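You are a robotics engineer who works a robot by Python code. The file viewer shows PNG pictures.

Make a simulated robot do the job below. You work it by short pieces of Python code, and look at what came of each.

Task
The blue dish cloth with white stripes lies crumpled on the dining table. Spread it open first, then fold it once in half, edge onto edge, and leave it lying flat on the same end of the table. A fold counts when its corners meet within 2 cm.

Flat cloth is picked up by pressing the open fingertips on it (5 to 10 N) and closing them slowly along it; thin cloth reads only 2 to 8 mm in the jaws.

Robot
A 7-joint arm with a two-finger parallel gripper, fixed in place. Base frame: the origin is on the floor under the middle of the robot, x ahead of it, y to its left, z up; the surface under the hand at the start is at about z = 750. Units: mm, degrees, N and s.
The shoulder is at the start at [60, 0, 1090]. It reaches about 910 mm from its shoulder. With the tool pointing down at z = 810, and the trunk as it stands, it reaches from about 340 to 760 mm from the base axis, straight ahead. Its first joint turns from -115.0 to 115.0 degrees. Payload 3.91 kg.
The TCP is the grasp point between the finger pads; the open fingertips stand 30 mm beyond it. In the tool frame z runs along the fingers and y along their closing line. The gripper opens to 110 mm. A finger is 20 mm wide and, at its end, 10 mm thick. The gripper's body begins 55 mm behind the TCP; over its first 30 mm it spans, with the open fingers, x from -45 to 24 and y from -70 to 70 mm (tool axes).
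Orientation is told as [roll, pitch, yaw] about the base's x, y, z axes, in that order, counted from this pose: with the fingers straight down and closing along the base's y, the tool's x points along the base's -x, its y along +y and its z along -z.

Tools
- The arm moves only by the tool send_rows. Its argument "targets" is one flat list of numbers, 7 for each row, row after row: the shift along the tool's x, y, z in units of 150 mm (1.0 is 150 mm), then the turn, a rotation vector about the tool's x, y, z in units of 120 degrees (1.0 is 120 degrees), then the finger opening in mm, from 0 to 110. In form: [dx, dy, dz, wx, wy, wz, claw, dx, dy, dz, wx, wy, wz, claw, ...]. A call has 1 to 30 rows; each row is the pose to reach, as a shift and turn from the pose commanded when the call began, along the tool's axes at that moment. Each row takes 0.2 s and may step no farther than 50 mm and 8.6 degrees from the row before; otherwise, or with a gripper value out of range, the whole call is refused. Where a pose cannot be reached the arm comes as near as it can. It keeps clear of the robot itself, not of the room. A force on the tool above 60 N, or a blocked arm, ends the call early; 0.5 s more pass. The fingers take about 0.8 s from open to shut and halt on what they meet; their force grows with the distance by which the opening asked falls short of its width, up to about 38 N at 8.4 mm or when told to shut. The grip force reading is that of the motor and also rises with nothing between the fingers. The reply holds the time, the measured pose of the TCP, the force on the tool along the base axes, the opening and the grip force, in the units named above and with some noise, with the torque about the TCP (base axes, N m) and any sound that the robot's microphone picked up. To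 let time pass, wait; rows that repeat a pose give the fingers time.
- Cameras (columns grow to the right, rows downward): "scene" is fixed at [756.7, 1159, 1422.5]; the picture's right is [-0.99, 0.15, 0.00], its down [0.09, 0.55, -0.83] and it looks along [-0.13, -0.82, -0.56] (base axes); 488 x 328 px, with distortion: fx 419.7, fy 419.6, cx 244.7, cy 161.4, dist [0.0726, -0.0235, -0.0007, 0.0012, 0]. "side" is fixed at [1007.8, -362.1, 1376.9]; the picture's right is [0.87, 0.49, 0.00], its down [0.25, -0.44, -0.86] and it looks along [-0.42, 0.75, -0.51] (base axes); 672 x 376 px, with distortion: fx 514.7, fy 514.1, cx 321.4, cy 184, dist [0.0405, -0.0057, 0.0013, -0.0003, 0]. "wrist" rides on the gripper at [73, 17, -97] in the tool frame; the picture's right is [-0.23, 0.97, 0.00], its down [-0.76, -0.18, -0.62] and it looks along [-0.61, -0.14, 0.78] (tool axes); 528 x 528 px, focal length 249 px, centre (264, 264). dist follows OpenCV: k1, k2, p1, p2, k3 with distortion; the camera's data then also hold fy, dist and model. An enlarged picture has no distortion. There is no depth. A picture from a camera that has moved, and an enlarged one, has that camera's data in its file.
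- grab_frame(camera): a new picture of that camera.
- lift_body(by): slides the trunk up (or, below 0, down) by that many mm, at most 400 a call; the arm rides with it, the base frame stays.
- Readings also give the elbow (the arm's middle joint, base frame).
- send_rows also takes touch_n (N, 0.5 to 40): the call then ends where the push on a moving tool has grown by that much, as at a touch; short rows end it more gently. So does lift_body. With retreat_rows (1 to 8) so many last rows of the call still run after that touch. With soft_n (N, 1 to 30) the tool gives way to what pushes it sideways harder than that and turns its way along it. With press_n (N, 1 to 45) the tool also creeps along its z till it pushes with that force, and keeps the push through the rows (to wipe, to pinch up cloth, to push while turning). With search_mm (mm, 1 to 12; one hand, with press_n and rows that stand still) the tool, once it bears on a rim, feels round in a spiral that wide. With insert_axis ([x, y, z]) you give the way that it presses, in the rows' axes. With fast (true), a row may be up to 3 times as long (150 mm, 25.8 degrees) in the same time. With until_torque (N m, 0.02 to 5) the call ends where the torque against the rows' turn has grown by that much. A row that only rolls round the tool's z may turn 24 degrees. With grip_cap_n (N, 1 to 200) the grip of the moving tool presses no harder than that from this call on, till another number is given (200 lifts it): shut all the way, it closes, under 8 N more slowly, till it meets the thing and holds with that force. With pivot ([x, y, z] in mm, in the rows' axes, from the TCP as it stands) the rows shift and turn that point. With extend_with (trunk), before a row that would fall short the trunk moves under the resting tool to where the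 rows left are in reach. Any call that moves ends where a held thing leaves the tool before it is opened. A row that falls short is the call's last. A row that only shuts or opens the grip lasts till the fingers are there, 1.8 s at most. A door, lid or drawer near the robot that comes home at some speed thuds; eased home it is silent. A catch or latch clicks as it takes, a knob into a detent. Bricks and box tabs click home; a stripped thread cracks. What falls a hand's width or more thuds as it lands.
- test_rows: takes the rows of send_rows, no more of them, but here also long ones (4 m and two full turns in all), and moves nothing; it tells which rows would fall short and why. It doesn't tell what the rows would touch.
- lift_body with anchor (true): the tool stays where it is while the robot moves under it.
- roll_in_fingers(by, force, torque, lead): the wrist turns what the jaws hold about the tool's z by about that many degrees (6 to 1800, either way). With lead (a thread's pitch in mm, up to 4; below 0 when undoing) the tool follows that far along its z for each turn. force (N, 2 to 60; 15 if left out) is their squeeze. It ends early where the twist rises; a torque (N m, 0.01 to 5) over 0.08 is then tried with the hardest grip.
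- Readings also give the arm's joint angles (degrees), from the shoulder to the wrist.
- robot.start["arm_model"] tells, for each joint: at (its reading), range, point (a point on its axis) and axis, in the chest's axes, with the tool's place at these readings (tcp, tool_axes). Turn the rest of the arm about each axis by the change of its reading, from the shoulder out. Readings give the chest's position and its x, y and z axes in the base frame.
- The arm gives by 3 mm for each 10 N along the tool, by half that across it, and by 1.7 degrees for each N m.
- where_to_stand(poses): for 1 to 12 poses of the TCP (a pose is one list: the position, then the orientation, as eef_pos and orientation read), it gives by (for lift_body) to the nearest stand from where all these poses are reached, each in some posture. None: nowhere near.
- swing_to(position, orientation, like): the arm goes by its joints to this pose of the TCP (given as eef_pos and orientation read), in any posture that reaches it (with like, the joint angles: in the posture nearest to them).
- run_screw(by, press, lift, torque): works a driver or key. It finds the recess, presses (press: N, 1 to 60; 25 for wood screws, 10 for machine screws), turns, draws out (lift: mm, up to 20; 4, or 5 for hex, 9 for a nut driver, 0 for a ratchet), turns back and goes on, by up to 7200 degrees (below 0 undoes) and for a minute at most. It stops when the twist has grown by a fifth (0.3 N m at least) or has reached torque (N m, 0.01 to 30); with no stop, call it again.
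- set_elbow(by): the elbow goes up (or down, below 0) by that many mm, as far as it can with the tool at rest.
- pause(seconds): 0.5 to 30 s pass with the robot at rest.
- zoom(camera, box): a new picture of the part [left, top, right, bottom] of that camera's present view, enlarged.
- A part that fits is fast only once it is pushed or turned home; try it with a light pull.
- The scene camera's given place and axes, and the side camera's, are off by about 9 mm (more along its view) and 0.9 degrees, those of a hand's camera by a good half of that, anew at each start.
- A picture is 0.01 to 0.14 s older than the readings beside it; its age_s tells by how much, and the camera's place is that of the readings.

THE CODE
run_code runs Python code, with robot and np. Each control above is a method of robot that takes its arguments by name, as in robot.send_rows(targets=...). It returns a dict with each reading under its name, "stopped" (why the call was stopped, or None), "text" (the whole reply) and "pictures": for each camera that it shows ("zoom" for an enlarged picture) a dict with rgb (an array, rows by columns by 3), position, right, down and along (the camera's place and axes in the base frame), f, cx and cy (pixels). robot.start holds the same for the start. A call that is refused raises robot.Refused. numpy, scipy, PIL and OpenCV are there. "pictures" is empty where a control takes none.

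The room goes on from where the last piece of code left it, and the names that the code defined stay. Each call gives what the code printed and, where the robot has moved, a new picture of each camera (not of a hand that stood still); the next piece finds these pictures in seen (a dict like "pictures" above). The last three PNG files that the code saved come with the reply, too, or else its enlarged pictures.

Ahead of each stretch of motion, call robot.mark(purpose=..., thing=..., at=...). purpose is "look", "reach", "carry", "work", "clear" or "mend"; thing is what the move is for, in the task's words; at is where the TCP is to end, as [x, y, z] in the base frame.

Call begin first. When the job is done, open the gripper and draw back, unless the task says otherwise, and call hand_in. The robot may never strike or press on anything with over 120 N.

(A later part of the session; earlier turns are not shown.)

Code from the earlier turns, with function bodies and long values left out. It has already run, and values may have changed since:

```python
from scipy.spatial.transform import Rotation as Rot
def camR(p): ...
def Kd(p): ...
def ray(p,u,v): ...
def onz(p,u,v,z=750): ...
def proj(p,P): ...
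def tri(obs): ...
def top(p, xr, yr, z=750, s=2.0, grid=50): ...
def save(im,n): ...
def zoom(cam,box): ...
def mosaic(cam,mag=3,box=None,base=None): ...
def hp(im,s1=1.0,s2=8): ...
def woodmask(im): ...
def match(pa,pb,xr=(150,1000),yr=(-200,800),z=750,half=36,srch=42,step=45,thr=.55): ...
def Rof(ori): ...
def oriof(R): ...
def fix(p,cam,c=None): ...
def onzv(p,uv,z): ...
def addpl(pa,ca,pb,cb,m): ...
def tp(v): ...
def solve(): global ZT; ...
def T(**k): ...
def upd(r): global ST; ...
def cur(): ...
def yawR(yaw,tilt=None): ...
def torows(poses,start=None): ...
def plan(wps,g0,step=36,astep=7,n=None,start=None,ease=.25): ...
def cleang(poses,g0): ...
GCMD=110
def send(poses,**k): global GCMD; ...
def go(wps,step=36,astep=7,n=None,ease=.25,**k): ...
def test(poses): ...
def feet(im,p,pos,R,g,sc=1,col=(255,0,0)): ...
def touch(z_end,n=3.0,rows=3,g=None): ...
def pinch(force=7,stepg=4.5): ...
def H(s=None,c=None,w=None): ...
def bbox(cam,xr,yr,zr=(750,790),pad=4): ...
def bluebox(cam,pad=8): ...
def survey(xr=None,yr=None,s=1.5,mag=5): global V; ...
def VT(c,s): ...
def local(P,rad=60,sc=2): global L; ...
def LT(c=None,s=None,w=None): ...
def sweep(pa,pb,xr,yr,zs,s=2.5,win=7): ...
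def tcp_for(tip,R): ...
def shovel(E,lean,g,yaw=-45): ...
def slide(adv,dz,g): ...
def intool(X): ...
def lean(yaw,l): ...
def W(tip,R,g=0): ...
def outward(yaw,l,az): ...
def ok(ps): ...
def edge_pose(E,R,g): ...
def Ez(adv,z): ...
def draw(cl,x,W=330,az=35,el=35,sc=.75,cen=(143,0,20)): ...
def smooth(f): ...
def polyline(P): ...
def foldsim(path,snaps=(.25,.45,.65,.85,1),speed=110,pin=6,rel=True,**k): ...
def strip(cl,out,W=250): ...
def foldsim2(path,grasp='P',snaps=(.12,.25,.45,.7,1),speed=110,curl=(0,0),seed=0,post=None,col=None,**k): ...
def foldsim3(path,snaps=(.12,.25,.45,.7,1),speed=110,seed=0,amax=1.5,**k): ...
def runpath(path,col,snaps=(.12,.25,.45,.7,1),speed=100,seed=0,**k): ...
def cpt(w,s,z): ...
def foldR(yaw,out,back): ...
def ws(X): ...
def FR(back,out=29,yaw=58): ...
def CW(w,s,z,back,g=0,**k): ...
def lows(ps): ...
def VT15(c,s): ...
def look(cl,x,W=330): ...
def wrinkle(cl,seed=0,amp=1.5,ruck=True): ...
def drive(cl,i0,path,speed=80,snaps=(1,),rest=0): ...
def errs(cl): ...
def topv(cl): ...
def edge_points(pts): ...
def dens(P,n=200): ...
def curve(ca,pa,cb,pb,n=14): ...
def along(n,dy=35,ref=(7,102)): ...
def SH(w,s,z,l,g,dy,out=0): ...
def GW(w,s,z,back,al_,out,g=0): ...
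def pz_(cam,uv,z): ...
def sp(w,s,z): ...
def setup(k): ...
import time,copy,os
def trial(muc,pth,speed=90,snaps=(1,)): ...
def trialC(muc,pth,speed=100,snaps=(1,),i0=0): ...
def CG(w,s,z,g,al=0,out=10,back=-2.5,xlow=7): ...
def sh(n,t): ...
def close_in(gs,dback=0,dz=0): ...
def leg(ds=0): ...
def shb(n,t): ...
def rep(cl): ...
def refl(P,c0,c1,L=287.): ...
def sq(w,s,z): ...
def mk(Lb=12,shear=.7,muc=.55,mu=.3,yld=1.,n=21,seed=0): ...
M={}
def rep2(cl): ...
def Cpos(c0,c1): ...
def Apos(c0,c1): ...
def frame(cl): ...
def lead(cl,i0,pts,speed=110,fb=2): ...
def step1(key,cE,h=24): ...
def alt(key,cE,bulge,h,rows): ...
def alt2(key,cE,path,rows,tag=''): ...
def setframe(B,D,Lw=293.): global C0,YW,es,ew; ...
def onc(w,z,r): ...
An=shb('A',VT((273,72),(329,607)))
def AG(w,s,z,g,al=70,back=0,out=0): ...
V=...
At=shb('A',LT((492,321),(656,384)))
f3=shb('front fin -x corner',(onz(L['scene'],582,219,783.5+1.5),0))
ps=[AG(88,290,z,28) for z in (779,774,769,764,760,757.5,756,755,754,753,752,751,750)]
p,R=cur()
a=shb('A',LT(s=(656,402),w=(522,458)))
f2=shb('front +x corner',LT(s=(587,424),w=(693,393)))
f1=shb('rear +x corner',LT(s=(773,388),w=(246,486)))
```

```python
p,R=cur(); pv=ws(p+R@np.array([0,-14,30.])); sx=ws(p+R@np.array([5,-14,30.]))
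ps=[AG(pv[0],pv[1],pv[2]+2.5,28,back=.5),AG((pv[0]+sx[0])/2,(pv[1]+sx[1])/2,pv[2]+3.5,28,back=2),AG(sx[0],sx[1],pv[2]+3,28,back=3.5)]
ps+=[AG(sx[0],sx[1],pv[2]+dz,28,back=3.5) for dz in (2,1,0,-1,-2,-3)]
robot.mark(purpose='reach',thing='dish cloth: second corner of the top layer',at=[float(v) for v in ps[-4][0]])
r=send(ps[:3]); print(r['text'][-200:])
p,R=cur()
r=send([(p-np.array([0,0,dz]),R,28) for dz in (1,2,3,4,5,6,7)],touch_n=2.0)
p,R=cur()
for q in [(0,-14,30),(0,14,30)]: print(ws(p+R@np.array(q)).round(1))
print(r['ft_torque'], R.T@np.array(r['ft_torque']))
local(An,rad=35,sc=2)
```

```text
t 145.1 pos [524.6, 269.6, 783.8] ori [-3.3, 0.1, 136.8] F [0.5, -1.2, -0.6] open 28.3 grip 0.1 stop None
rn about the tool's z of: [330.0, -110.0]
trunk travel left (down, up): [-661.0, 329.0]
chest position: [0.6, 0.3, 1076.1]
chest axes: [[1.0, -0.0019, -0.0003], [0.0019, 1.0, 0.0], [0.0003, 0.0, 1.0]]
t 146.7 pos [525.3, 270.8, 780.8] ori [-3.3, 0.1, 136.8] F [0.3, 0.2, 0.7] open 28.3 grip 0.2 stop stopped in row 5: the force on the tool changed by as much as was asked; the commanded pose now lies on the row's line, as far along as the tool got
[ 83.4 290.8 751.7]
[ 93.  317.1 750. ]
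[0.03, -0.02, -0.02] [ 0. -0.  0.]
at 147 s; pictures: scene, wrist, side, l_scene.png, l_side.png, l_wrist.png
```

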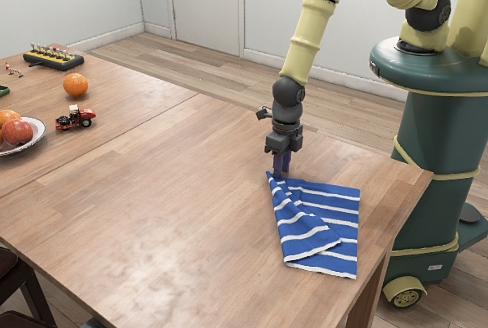

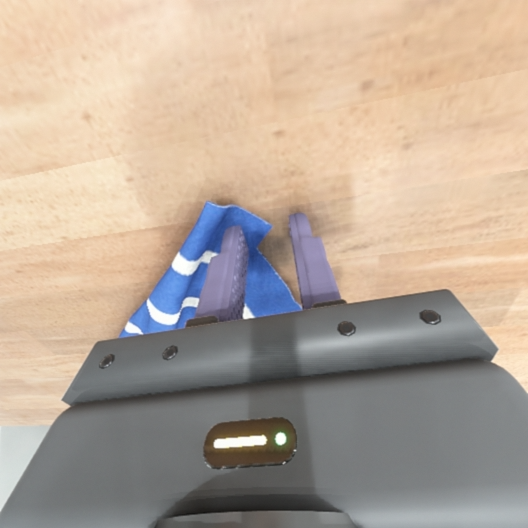

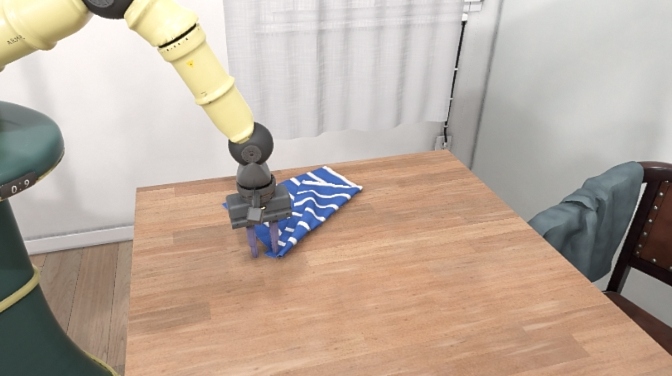

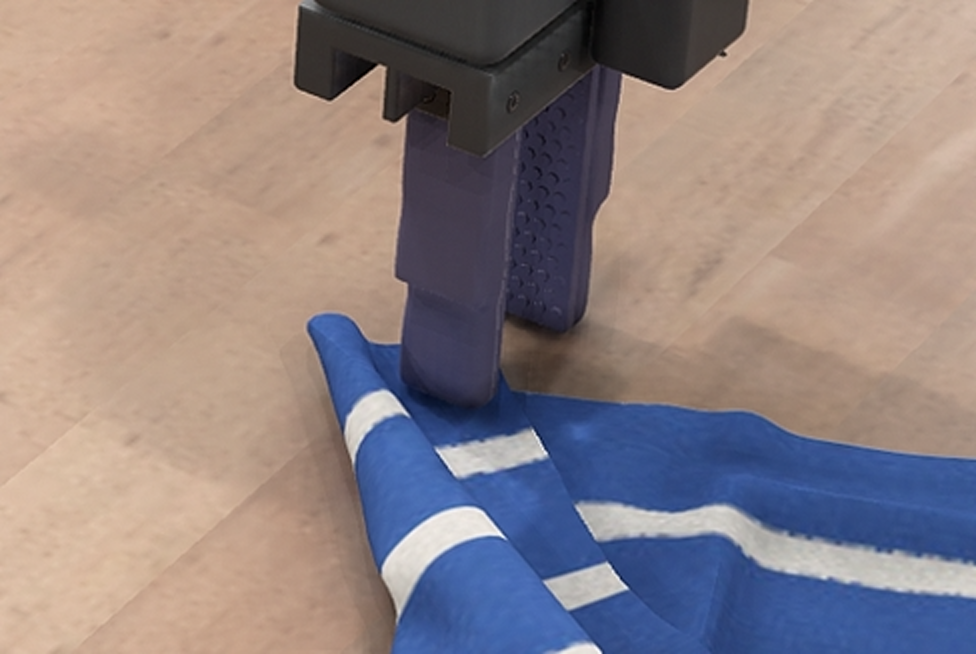

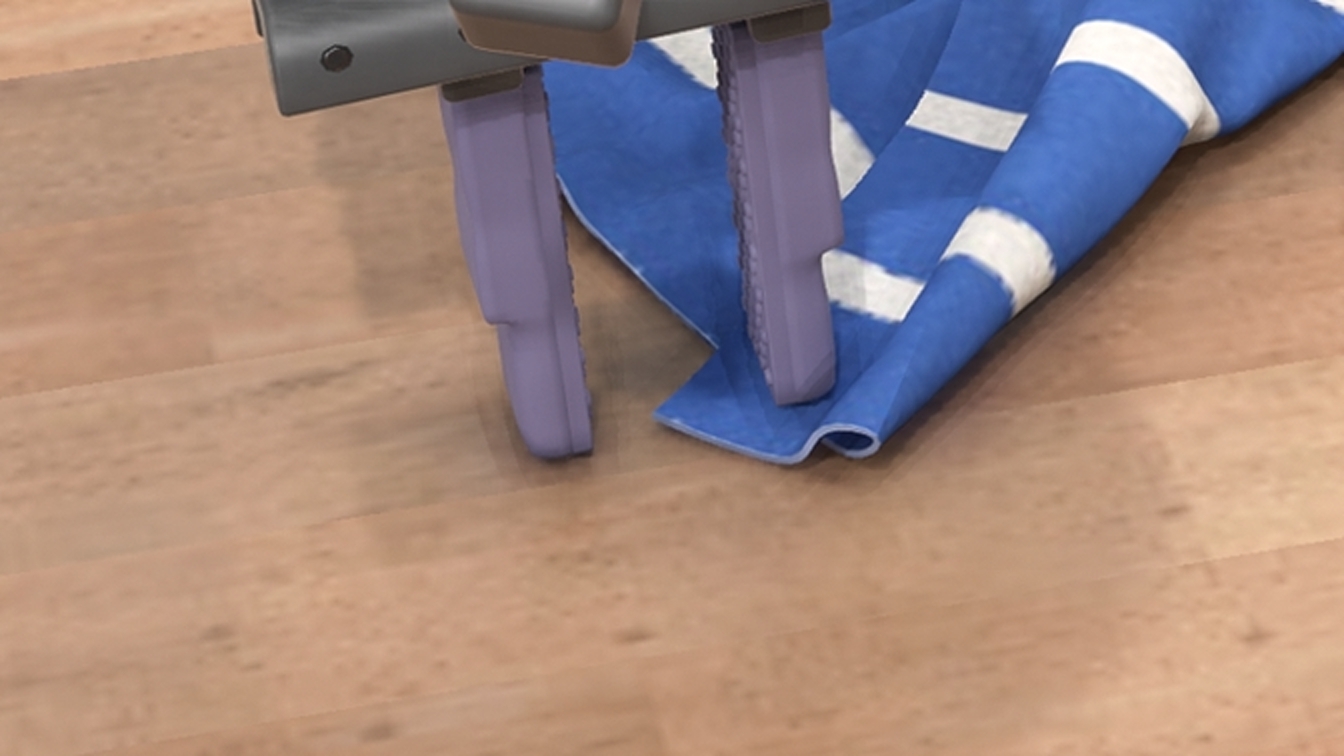

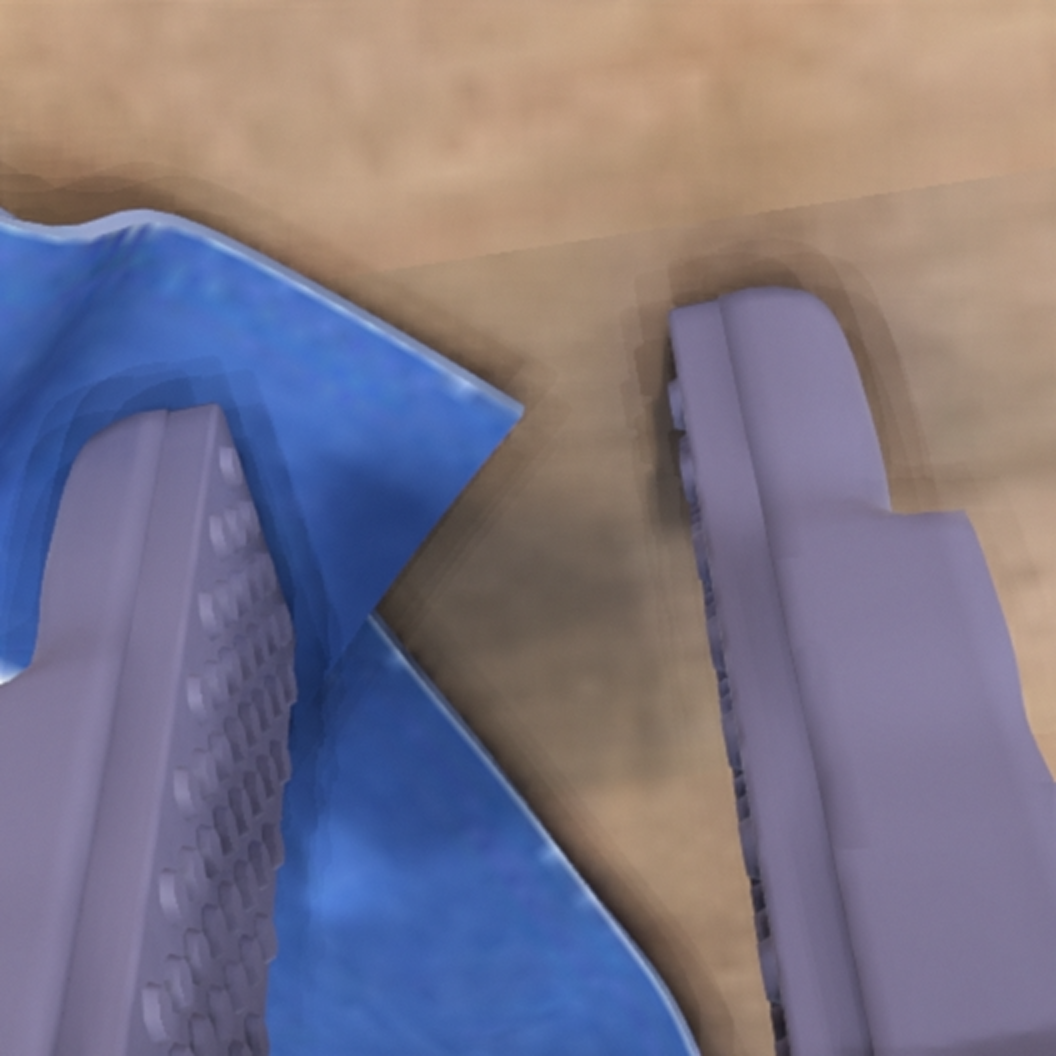

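```python
def close2(gs,dbs,dzs):
    p,R=cur(); g0=GCMD; piv=p+R@np.array([0,-g0/2,30.]); ax=np.array([R[0,0],R[1,0],0])/np.hypot(R[0,0],R[1,0])
    out=[]; gl=[g0]+list(gs)
    for i in range(len(gl)):
        gn=gl[min(i+1,len(gl)-1)]; R2=Rot.from_rotvec(np.radians(dbs[min(i,len(dbs)-1)])*ax).as_matrix()@R
        out.append((piv+[0,0,dzs[min(i,len(dzs)-1)]]-R2@np.array([0,-max(gn,2)/2,30.]),R2,gl[i]))
    return out
ps=close2([24.5,21,17.5,14,10.5],[.3,.8,1.3,1.5],[-.5,-.8])
robot.mark(purpose='reach',thing='dish cloth: pinch the second corner',at=[float(v) for v in ps[-1][0]])
r=send(ps)
p,R=cur()
for q in [(0,-5,30),(0,5,30)]: print(ws(p+R@np.array(q)).round(1))
local(An,rad=35,sc=2)
```

```text
t 149.1 pos [530.7, 274.8, 781.7] ori [-4.9, 0.0, 136.4] F [0.1, 0.6, 2.6] open 9.9 grip 0.0 stop None
[ 82.8 292.7 752.2]
[ 86.3 302.  751.4]
at 149 s; pictures: scene, wrist, side, l_scene.png, l_side.png, l_wrist.png
```

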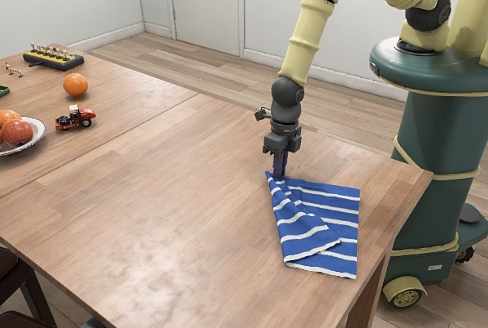

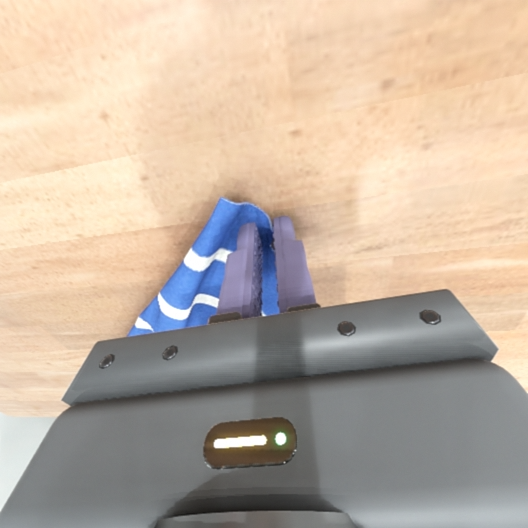

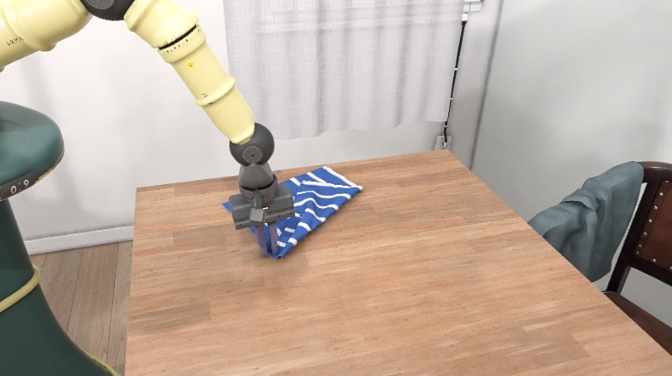

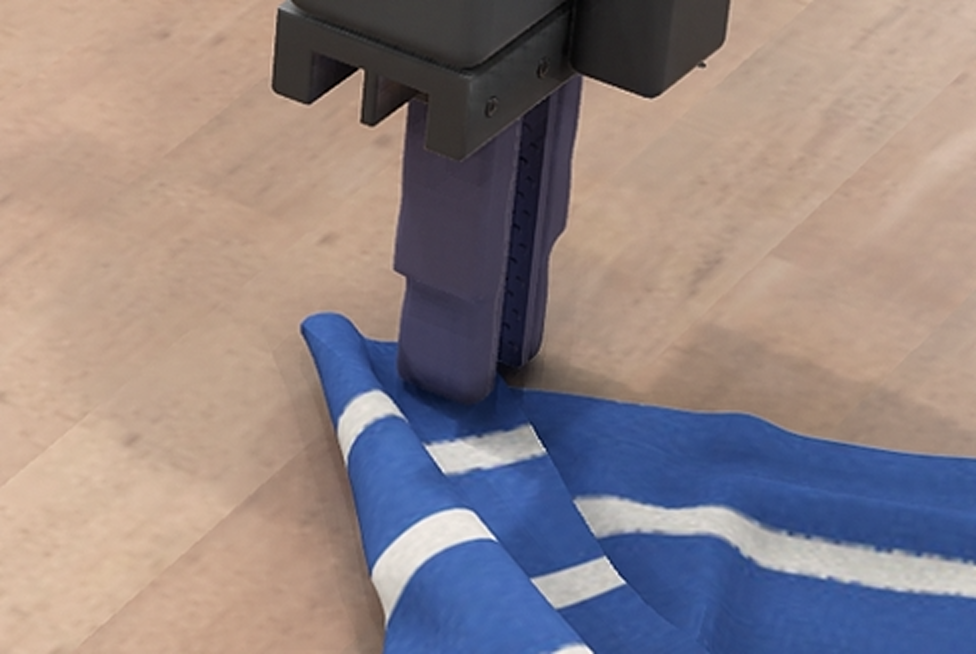

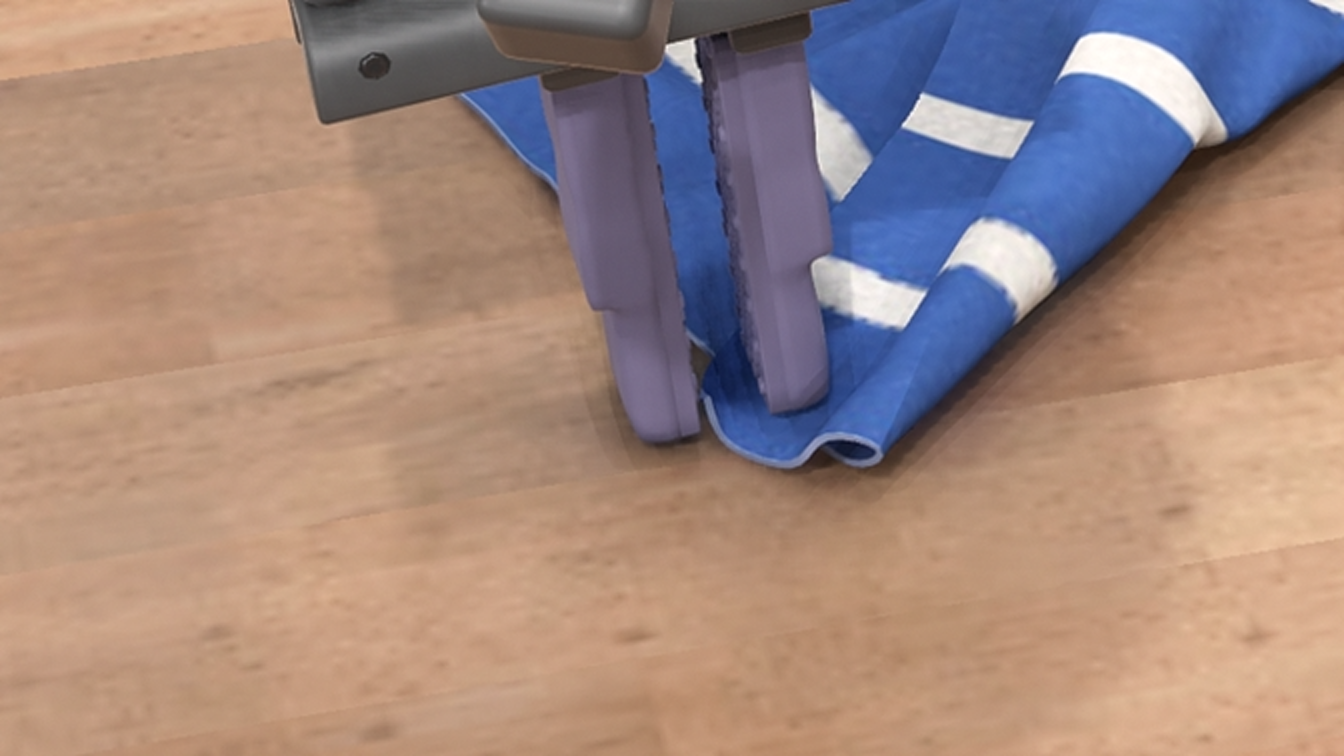

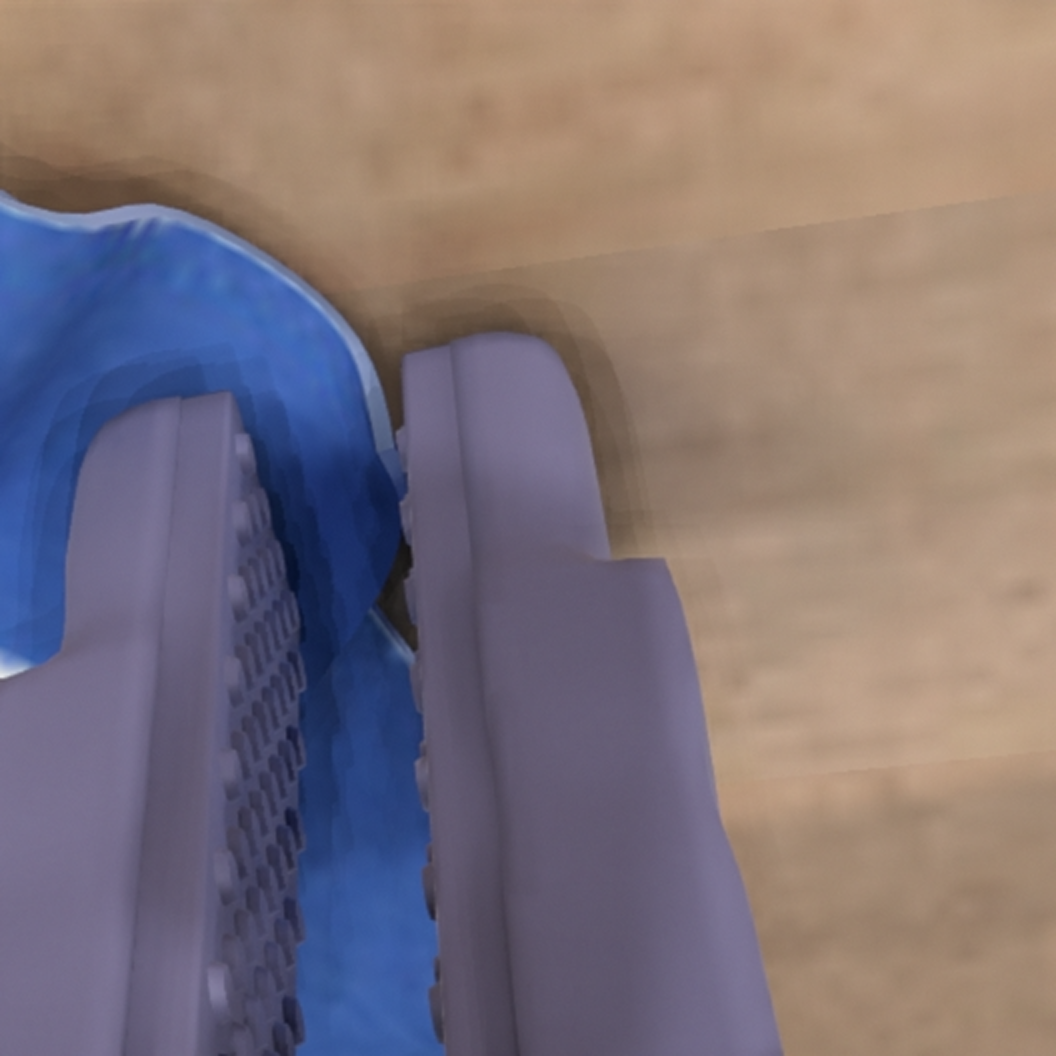

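```python
ps=close2([7,3.5,0,0],[-2.5,-4.5],[.5,.9])
robot.mark(purpose='reach',thing='dish cloth: pinch the second corner',at=[float(v) for v in ps[-1][0]])
r=send(ps)
if r['opening']>0.8:
    p,R=cur(); CT=np.array([5,0,24.]); c=ws(p+R@CT); print(c)
    ps=plan([GW(c[0]+1,c[1]-4,c[2]+18,0,68,0)],0,step=9)
    if ok(ps):
        robot.mark(purpose='work',thing='dish cloth: lift the second corner to fold',at=[float(v) for v in ps[-1][0]])
        r=send(ps)
local(An+[0,0,8],rad=45,sc=2)
```

```text
t 151.0 pos [534.9, 281.7, 782.5] ori [-0.5, -0.1, 136.6] F [0.4, -0.4, 1.1] open 0.9 grip 38.0 stop None
[ 79.6 293.3 758.5]
3 every row is in reach
t 152.2 pos [536.9, 286.1, 800.3] ori [0.1, 0.3, 135.3] F [0.1, 0.2, -1.0] open 0.9 grip 37.7 stop None
at 152 s; pictures: scene, wrist, side, l_scene.png, l_side.png, l_wrist.png
```

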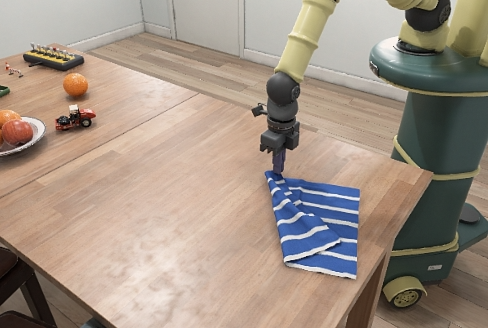

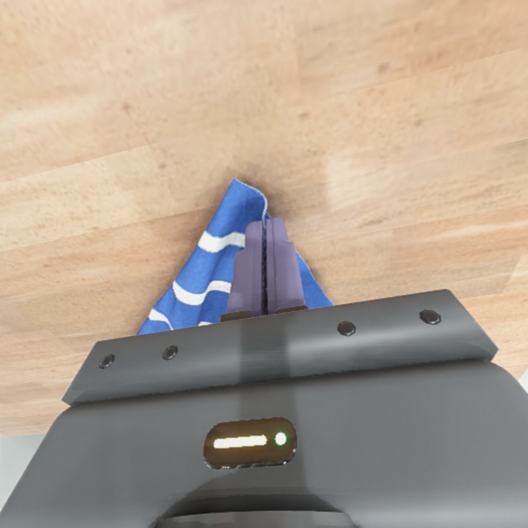

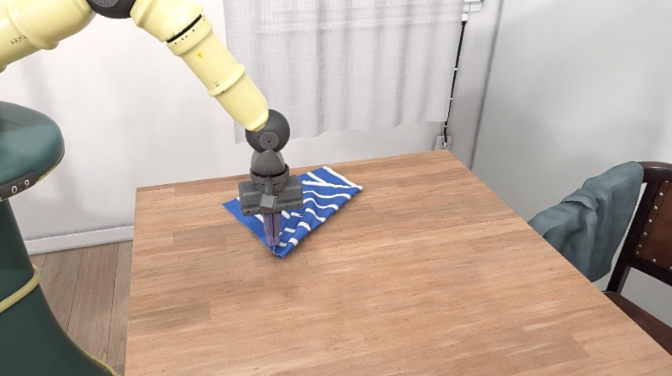

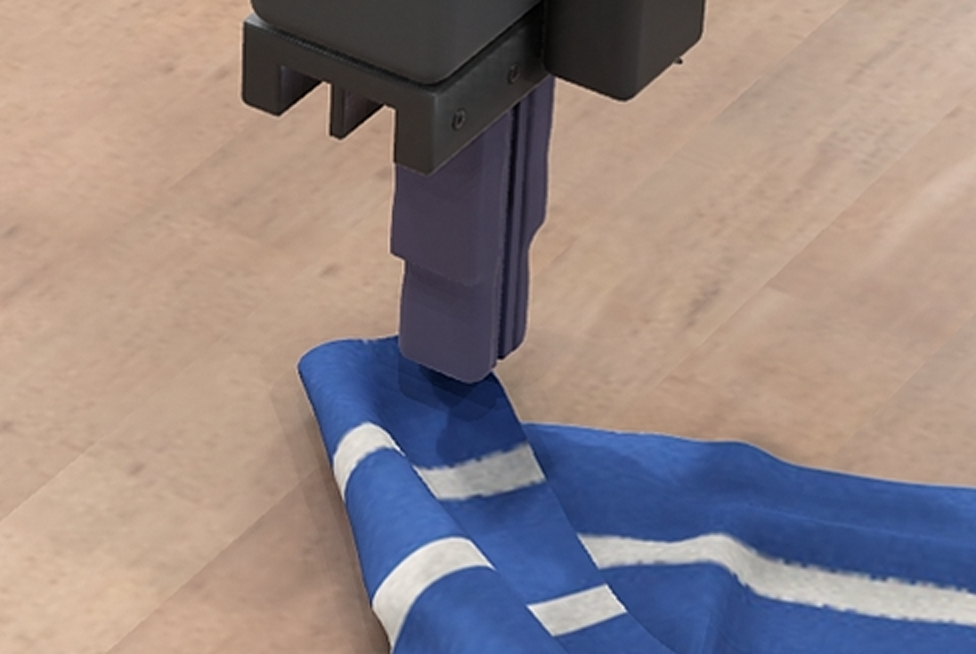

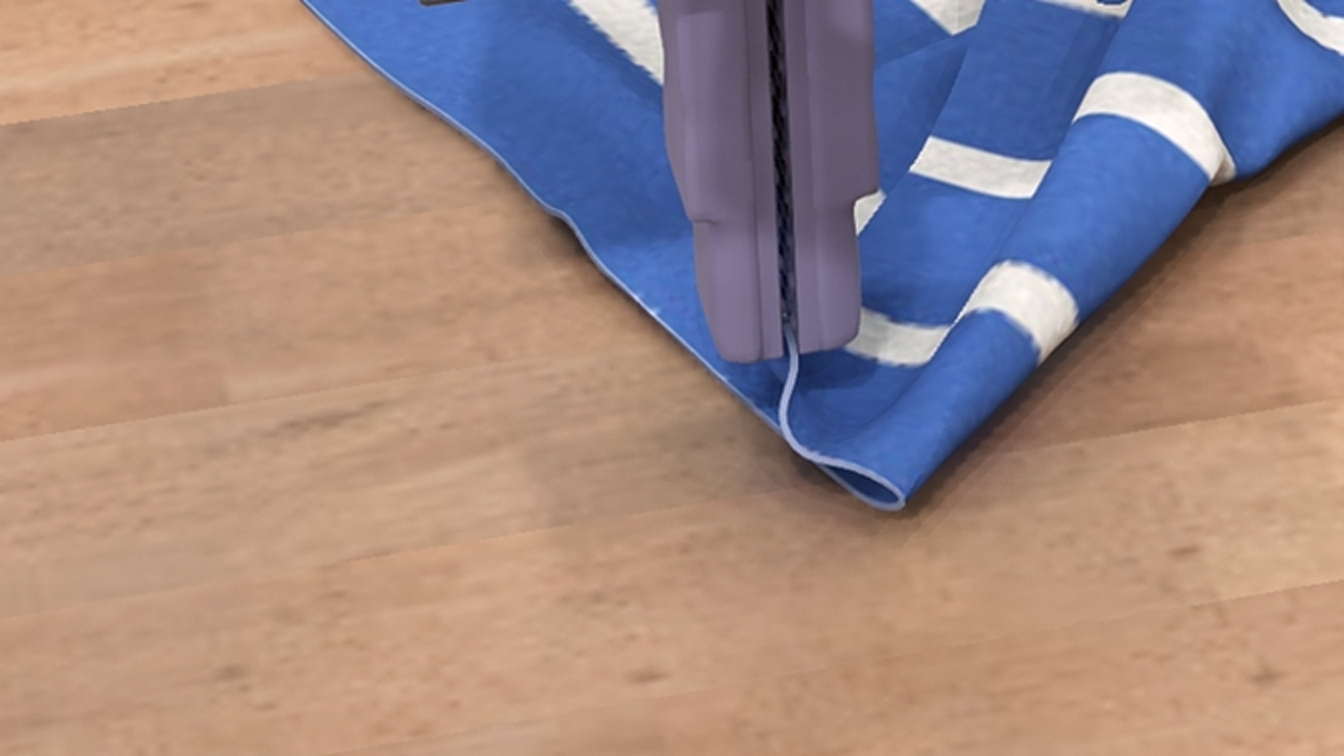

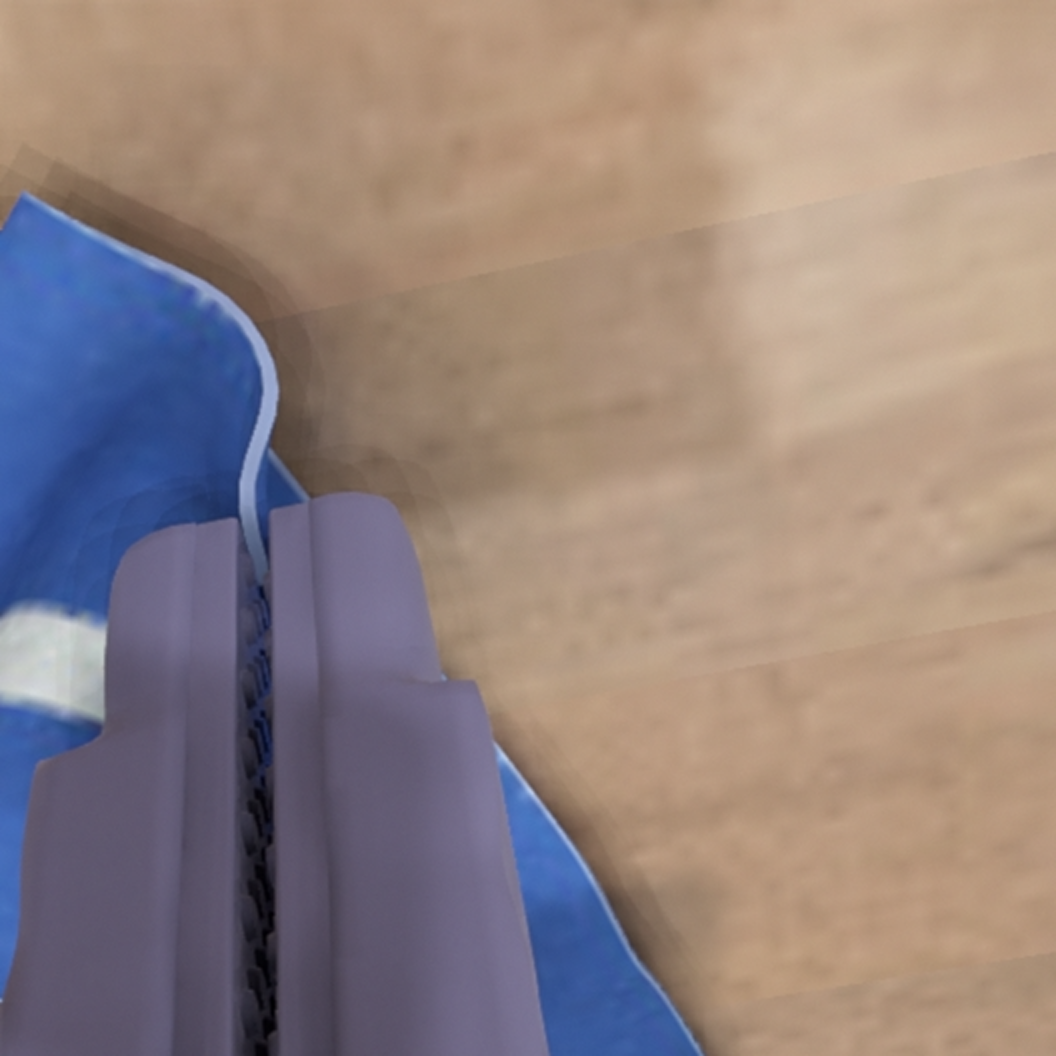

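```python
t0=time.time(); rows=[]
key=(13,.8,.8,.3); M[key]=mk(*key)
PA={'h110':[(85,285,60),(135,268,110),(215,266,100),(272,277,42)],
    'h130':[(85,285,65),(135,268,128),(215,264,115),(272,275,50)],
    'h120out':[(85,290,65),(135,284,122),(215,282,108),(272,284,48)],
    'h130in':[(85,280,65),(135,250,130),(215,245,112),(270,268,48)]}
for k in PA: alt2(key,145,PA[k],rows,k)
for k in ('h130','h120out'): alt2(list(M)[0],145,PA[k],rows,k)
save(np.hstack([np.vstack(rows[:3]),np.vstack(rows[3:])]),'s.png')
```

```text
(13, 0.8, 0.8, 0.3) 145 h110 
  rot -14.1 slide 17 C-D [10. 84.] A-B [-35.   1.] zmax 34 
  rot -14.3 slide 20 C-D [-2. 17.] A-B [-49.  19.] zmax 15 35
(13, 0.8, 0.8, 0.3) 145 h130 
  rot -2.3 slide 3 C-D [-10. 104.] A-B [-4. -9.] zmax 30 
  rot 1.6 slide 21 C-D [-27.  34.] A-B [  5. -19.] zmax 22 58
(13, 0.8, 0.8, 0.3) 145 h120out 
  rot -13.0 slide 12 C-D [ 5. 96.] A-B [-26.   7.] zmax 30 
  rot -12.7 slide 15 C-D [-3. 16.] A-B [-36.  10.] zmax 16 77
(13, 0.8, 0.8, 0.3) 145 h130in 
  rot -1.6 slide 2 C-D [-14.  85.] A-B [-2. -9.] zmax 39 
  rot -1.8 slide 6 C-D [-4. 17.] A-B [ 14. -41.] zmax 26 91
(12, 0.7, 0.55, 0.3) 145 h130 
  rot -2.0 slide 3 C-D [-9. 88.] A-B [-0. -5.] zmax 28 
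  rot -2.4 slide 8 C-D [-2. 21.] A-B [ 16. -29.] zmax 21 108
(12, 0.7, 0.55, 0.3) 145 h120out 
  rot -3.0 slide 2 C-D [-7. 99.] A-B [-1. -3.] zmax 28 
  rot -2.8 slide 7 C-D [-8. 19.] A-B [ 11. -23.] zmax 22 125
at 152 s; pictures: s.png
```

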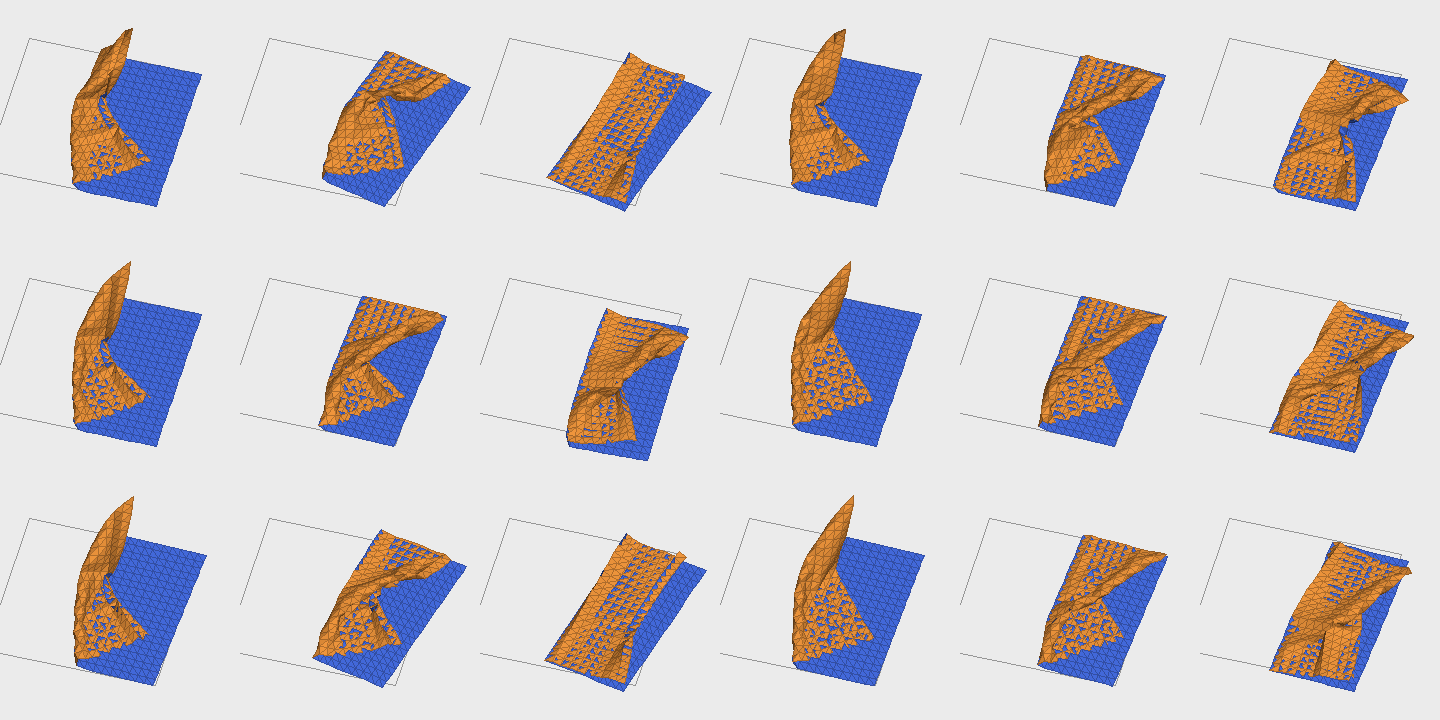

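```python
t0=time.time(); rows=[]; S2={}
for key in ((13,.8,.8,.3),(12,.7,.55,.3)):
    cl=step1(key,145); drive(cl,20,[frame(cl)(*a) for a in PA['h130']],speed=130); lead(cl,20,[(288,286,8)],fb=1); S2[key]=cl
    print(key,rep2(cl),cl.x[0].round())
    for tag,pth in {'h80':[(245,70,50),(245,40,82),(268,12,55),(287,0,6)],'h120':[(225,75,65),(200,50,120),(245,18,92),(287,0,6)]}.items():
        c2=copy.deepcopy(cl); f=frame(c2); sn=drive(c2,0,[f(*a) for a in pth],speed=120,snaps=(.4,.7,1),rest=200); sn[-1]=c2.x.copy()
        print('  ',tag,rep2(c2),round(time.time()-t0))
        rows.append(np.hstack([draw(cl,x,W=240,sc=.62,az=15,el=50,cen=(190,0,20)) for x in sn]))
save(np.hstack([np.vstack(rows[:2]),np.vstack(rows[2:])]),'s.png')
```

```text
(13, 0.8, 0.8, 0.3) rot -2.3 slide 3 C-D [-10. 104.] A-B [-4. -9.] zmax 30 [274. -41.   2.]
   h80 rot -2.2 slide 3 C-D [-3.  6.] A-B [  2. -10.] zmax 15 16
   h120 rot -2.2 slide 4 C-D [-5.  3.] A-B [-23.  -4.] zmax 15 22
(12, 0.7, 0.55, 0.3) rot -2.0 slide 3 C-D [-9. 88.] A-B [-0. -5.] zmax 28 [276. -57.   2.]
   h80 rot -1.8 slide 4 C-D [-2.  6.] A-B [  8. -22.] zmax 21 35
   h120 rot -1.7 slide 4 C-D [-31.   4.] A-B [  3. -21.] zmax 23 41
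at 152 s; pictures: s.png
```

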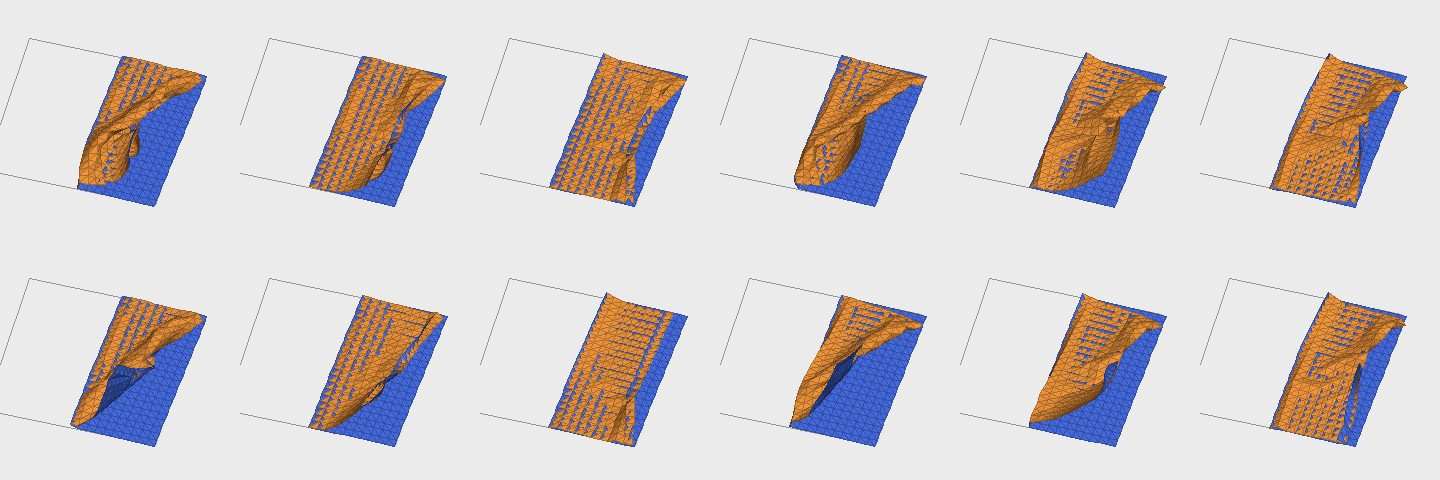

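```python
wps=[GW(94,286,822,8,68,0),GW(142,272,880,20,64,0),GW(220,268,866,24,54,0),GW(262,275,822,22,47,0)]
ps=plan(wps,0,step=26,astep=5)
print(lows(ps))
if ok(ps):
    robot.mark(purpose='work',thing='dish cloth: fold, carrying the second corner over',at=[float(v) for v in ps[-1][0]])
    r=send(ps); p,R=cur(); print(ws(p+R@CT))
    V={}
    V['scene']=fix(mosaic('scene',6,[245,150,395,295]),'scene')
    V['side']=fix(mosaic('side',6,[200,140,390,275]),'side')
    save(V['scene']['rgb'],'v_scene.png'); save(V['side']['rgb'],'v_side.png')
```

```text
{'finger': [774, 784, 801, 823, 845, 864, 870, 867, 862, 855, 839, 825, 815, 812], 'body': [858, 867, 881, 899, 916, 931, 932, 927, 921, 912, 897, 884, 875, 872], 'cam': [889, 898, 913, 932, 951, 966, 968, 964, 957, 948, 934, 920, 911, 908]}
14 every row is in reach
t 155.5 pos [368.4, 368.9, 845.8] ori [-22.2, -0.1, 113.9] F [-0.3, 0.0, 0.5] open 0.8 grip 37.9 stop None
[261.8 273.7 823.6]
at 156 s; pictures: scene, wrist, side, v_scene.png, v_side.png
```

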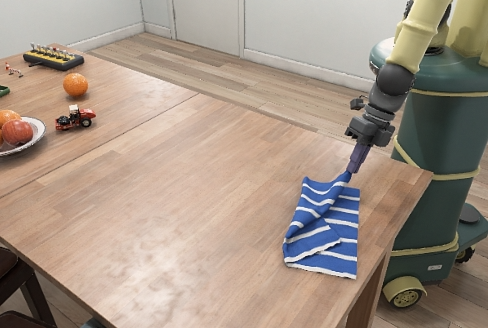

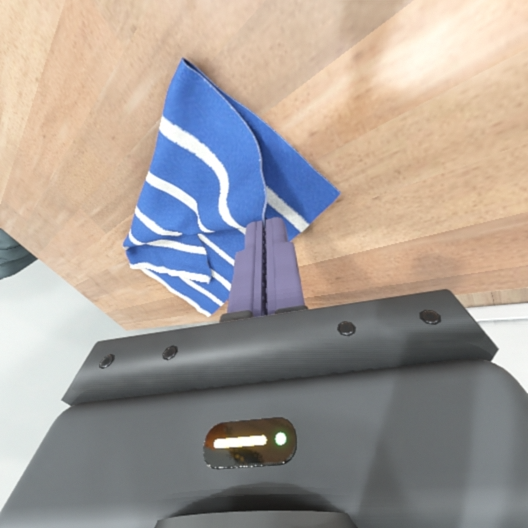

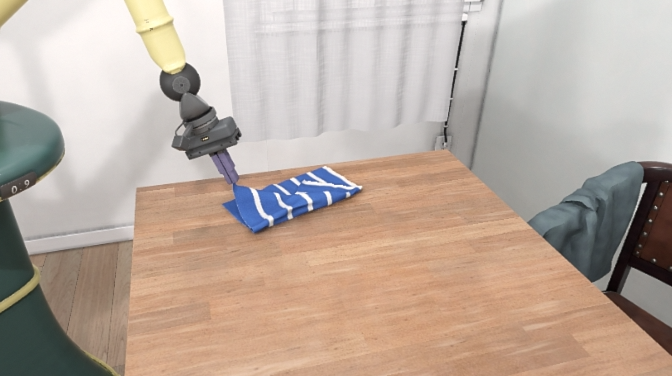

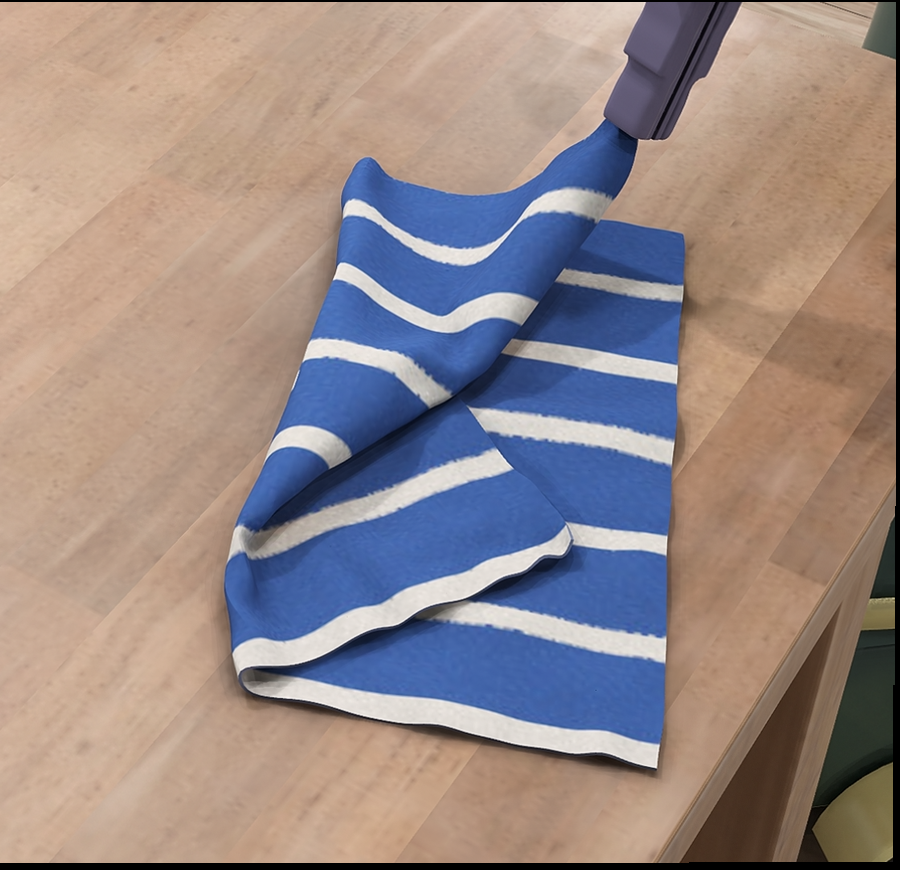

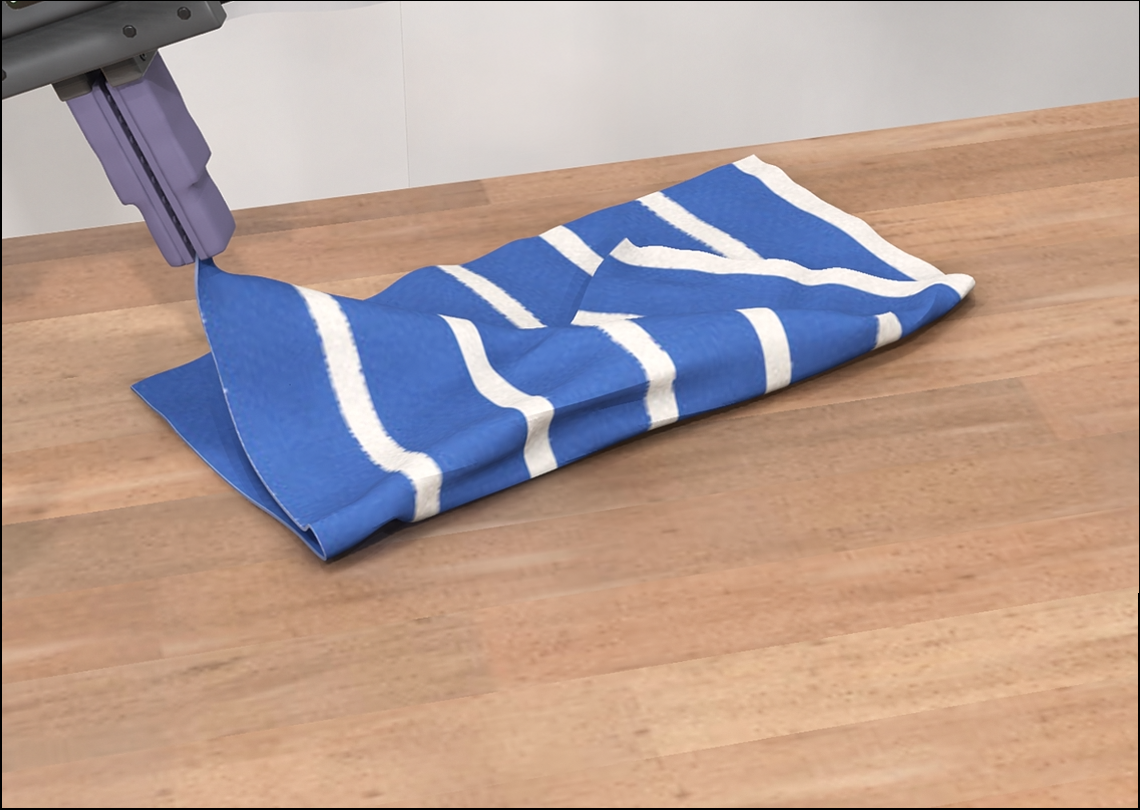

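```python
Bn=shb('B',VT((685,233),(132,386))); Dn=shb('D',VT((657,769),(755,156))); Cn=shb('C',VT((573,538),(626,238)))
shb('creaseA',(onz(V['side'],326,560,752),0)); shb('creaseC',VT((238,677),(974,283)))
shb('edge stripe2',VT((513,468),(571,323)))
shb('pleat edge',(onz(V['scene'],463,400,754),0))
```

```text
B [343.2 365.1 751.8] [293.3 290.3 751.8] [0.8, 0.8]
D [456.6 632.8 753. ] [294.1  -0.5 753. ] [0.6, 0.6]
C [452.5 535.8 761. ] [259.8  90.4 761. ] [0.5, 0.5]
creaseA [469.4 312.5 752. ] [156.6 289.1 752. ] 0
creaseC [584.2 578.  758.3] [155.2  -0.1 758.3] [0.0, 0.0]
edge stripe2 [457.4 486.8 749.4] [236.1 133.5 749.4] [0.5, 0.5]
pleat edge [466.2 452.1 754. ] [214.4 162.  754. ] 0
at 156 s; pictures: none, as the robot has not moved
```

```python
wps=[GW(283,285,793,20,46,0),GW(292,294,771,18,45,0),GW(293,295,765,17,45,0)]
ps=plan(wps,0,step=16,astep=5)
print(lows(ps))
if ok(ps):
    robot.mark(purpose='work',thing='dish cloth: fold, setting the second corner on its mate',at=[float(v) for v in ps[-1][0]])
    r=send(ps); p,R=cur(); print(ws(p+R@CT))
    V={}
    V['scene']=fix(mosaic('scene',6,[245,150,395,295]),'scene')
    V['side']=fix(mosaic('side',6,[200,140,390,275]),'side')
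    local(Bn,rad=50)
    save(V['scene']['rgb'],'v_scene.png'); save(V['side']['rgb'],'v_side.png'); save(L['wrist']['rgb'],'w.png')
```

```text
{'finger': [810, 799, 787, 774, 761, 756], 'body': [870, 860, 849, 837, 826, 822], 'cam': [906, 896, 885, 873, 862, 858]}
6 every row is in reach
t 157.3 pos [331.3, 361.8, 785.3] ori [-16.8, 0.4, 111.6] F [-0.6, 0.2, -0.9] open 0.8 grip 37.8 stop None
[294.4 296.8 762.4]
at 157 s; pictures: scene, wrist, side, v_scene.png, v_side.png, w.png
```

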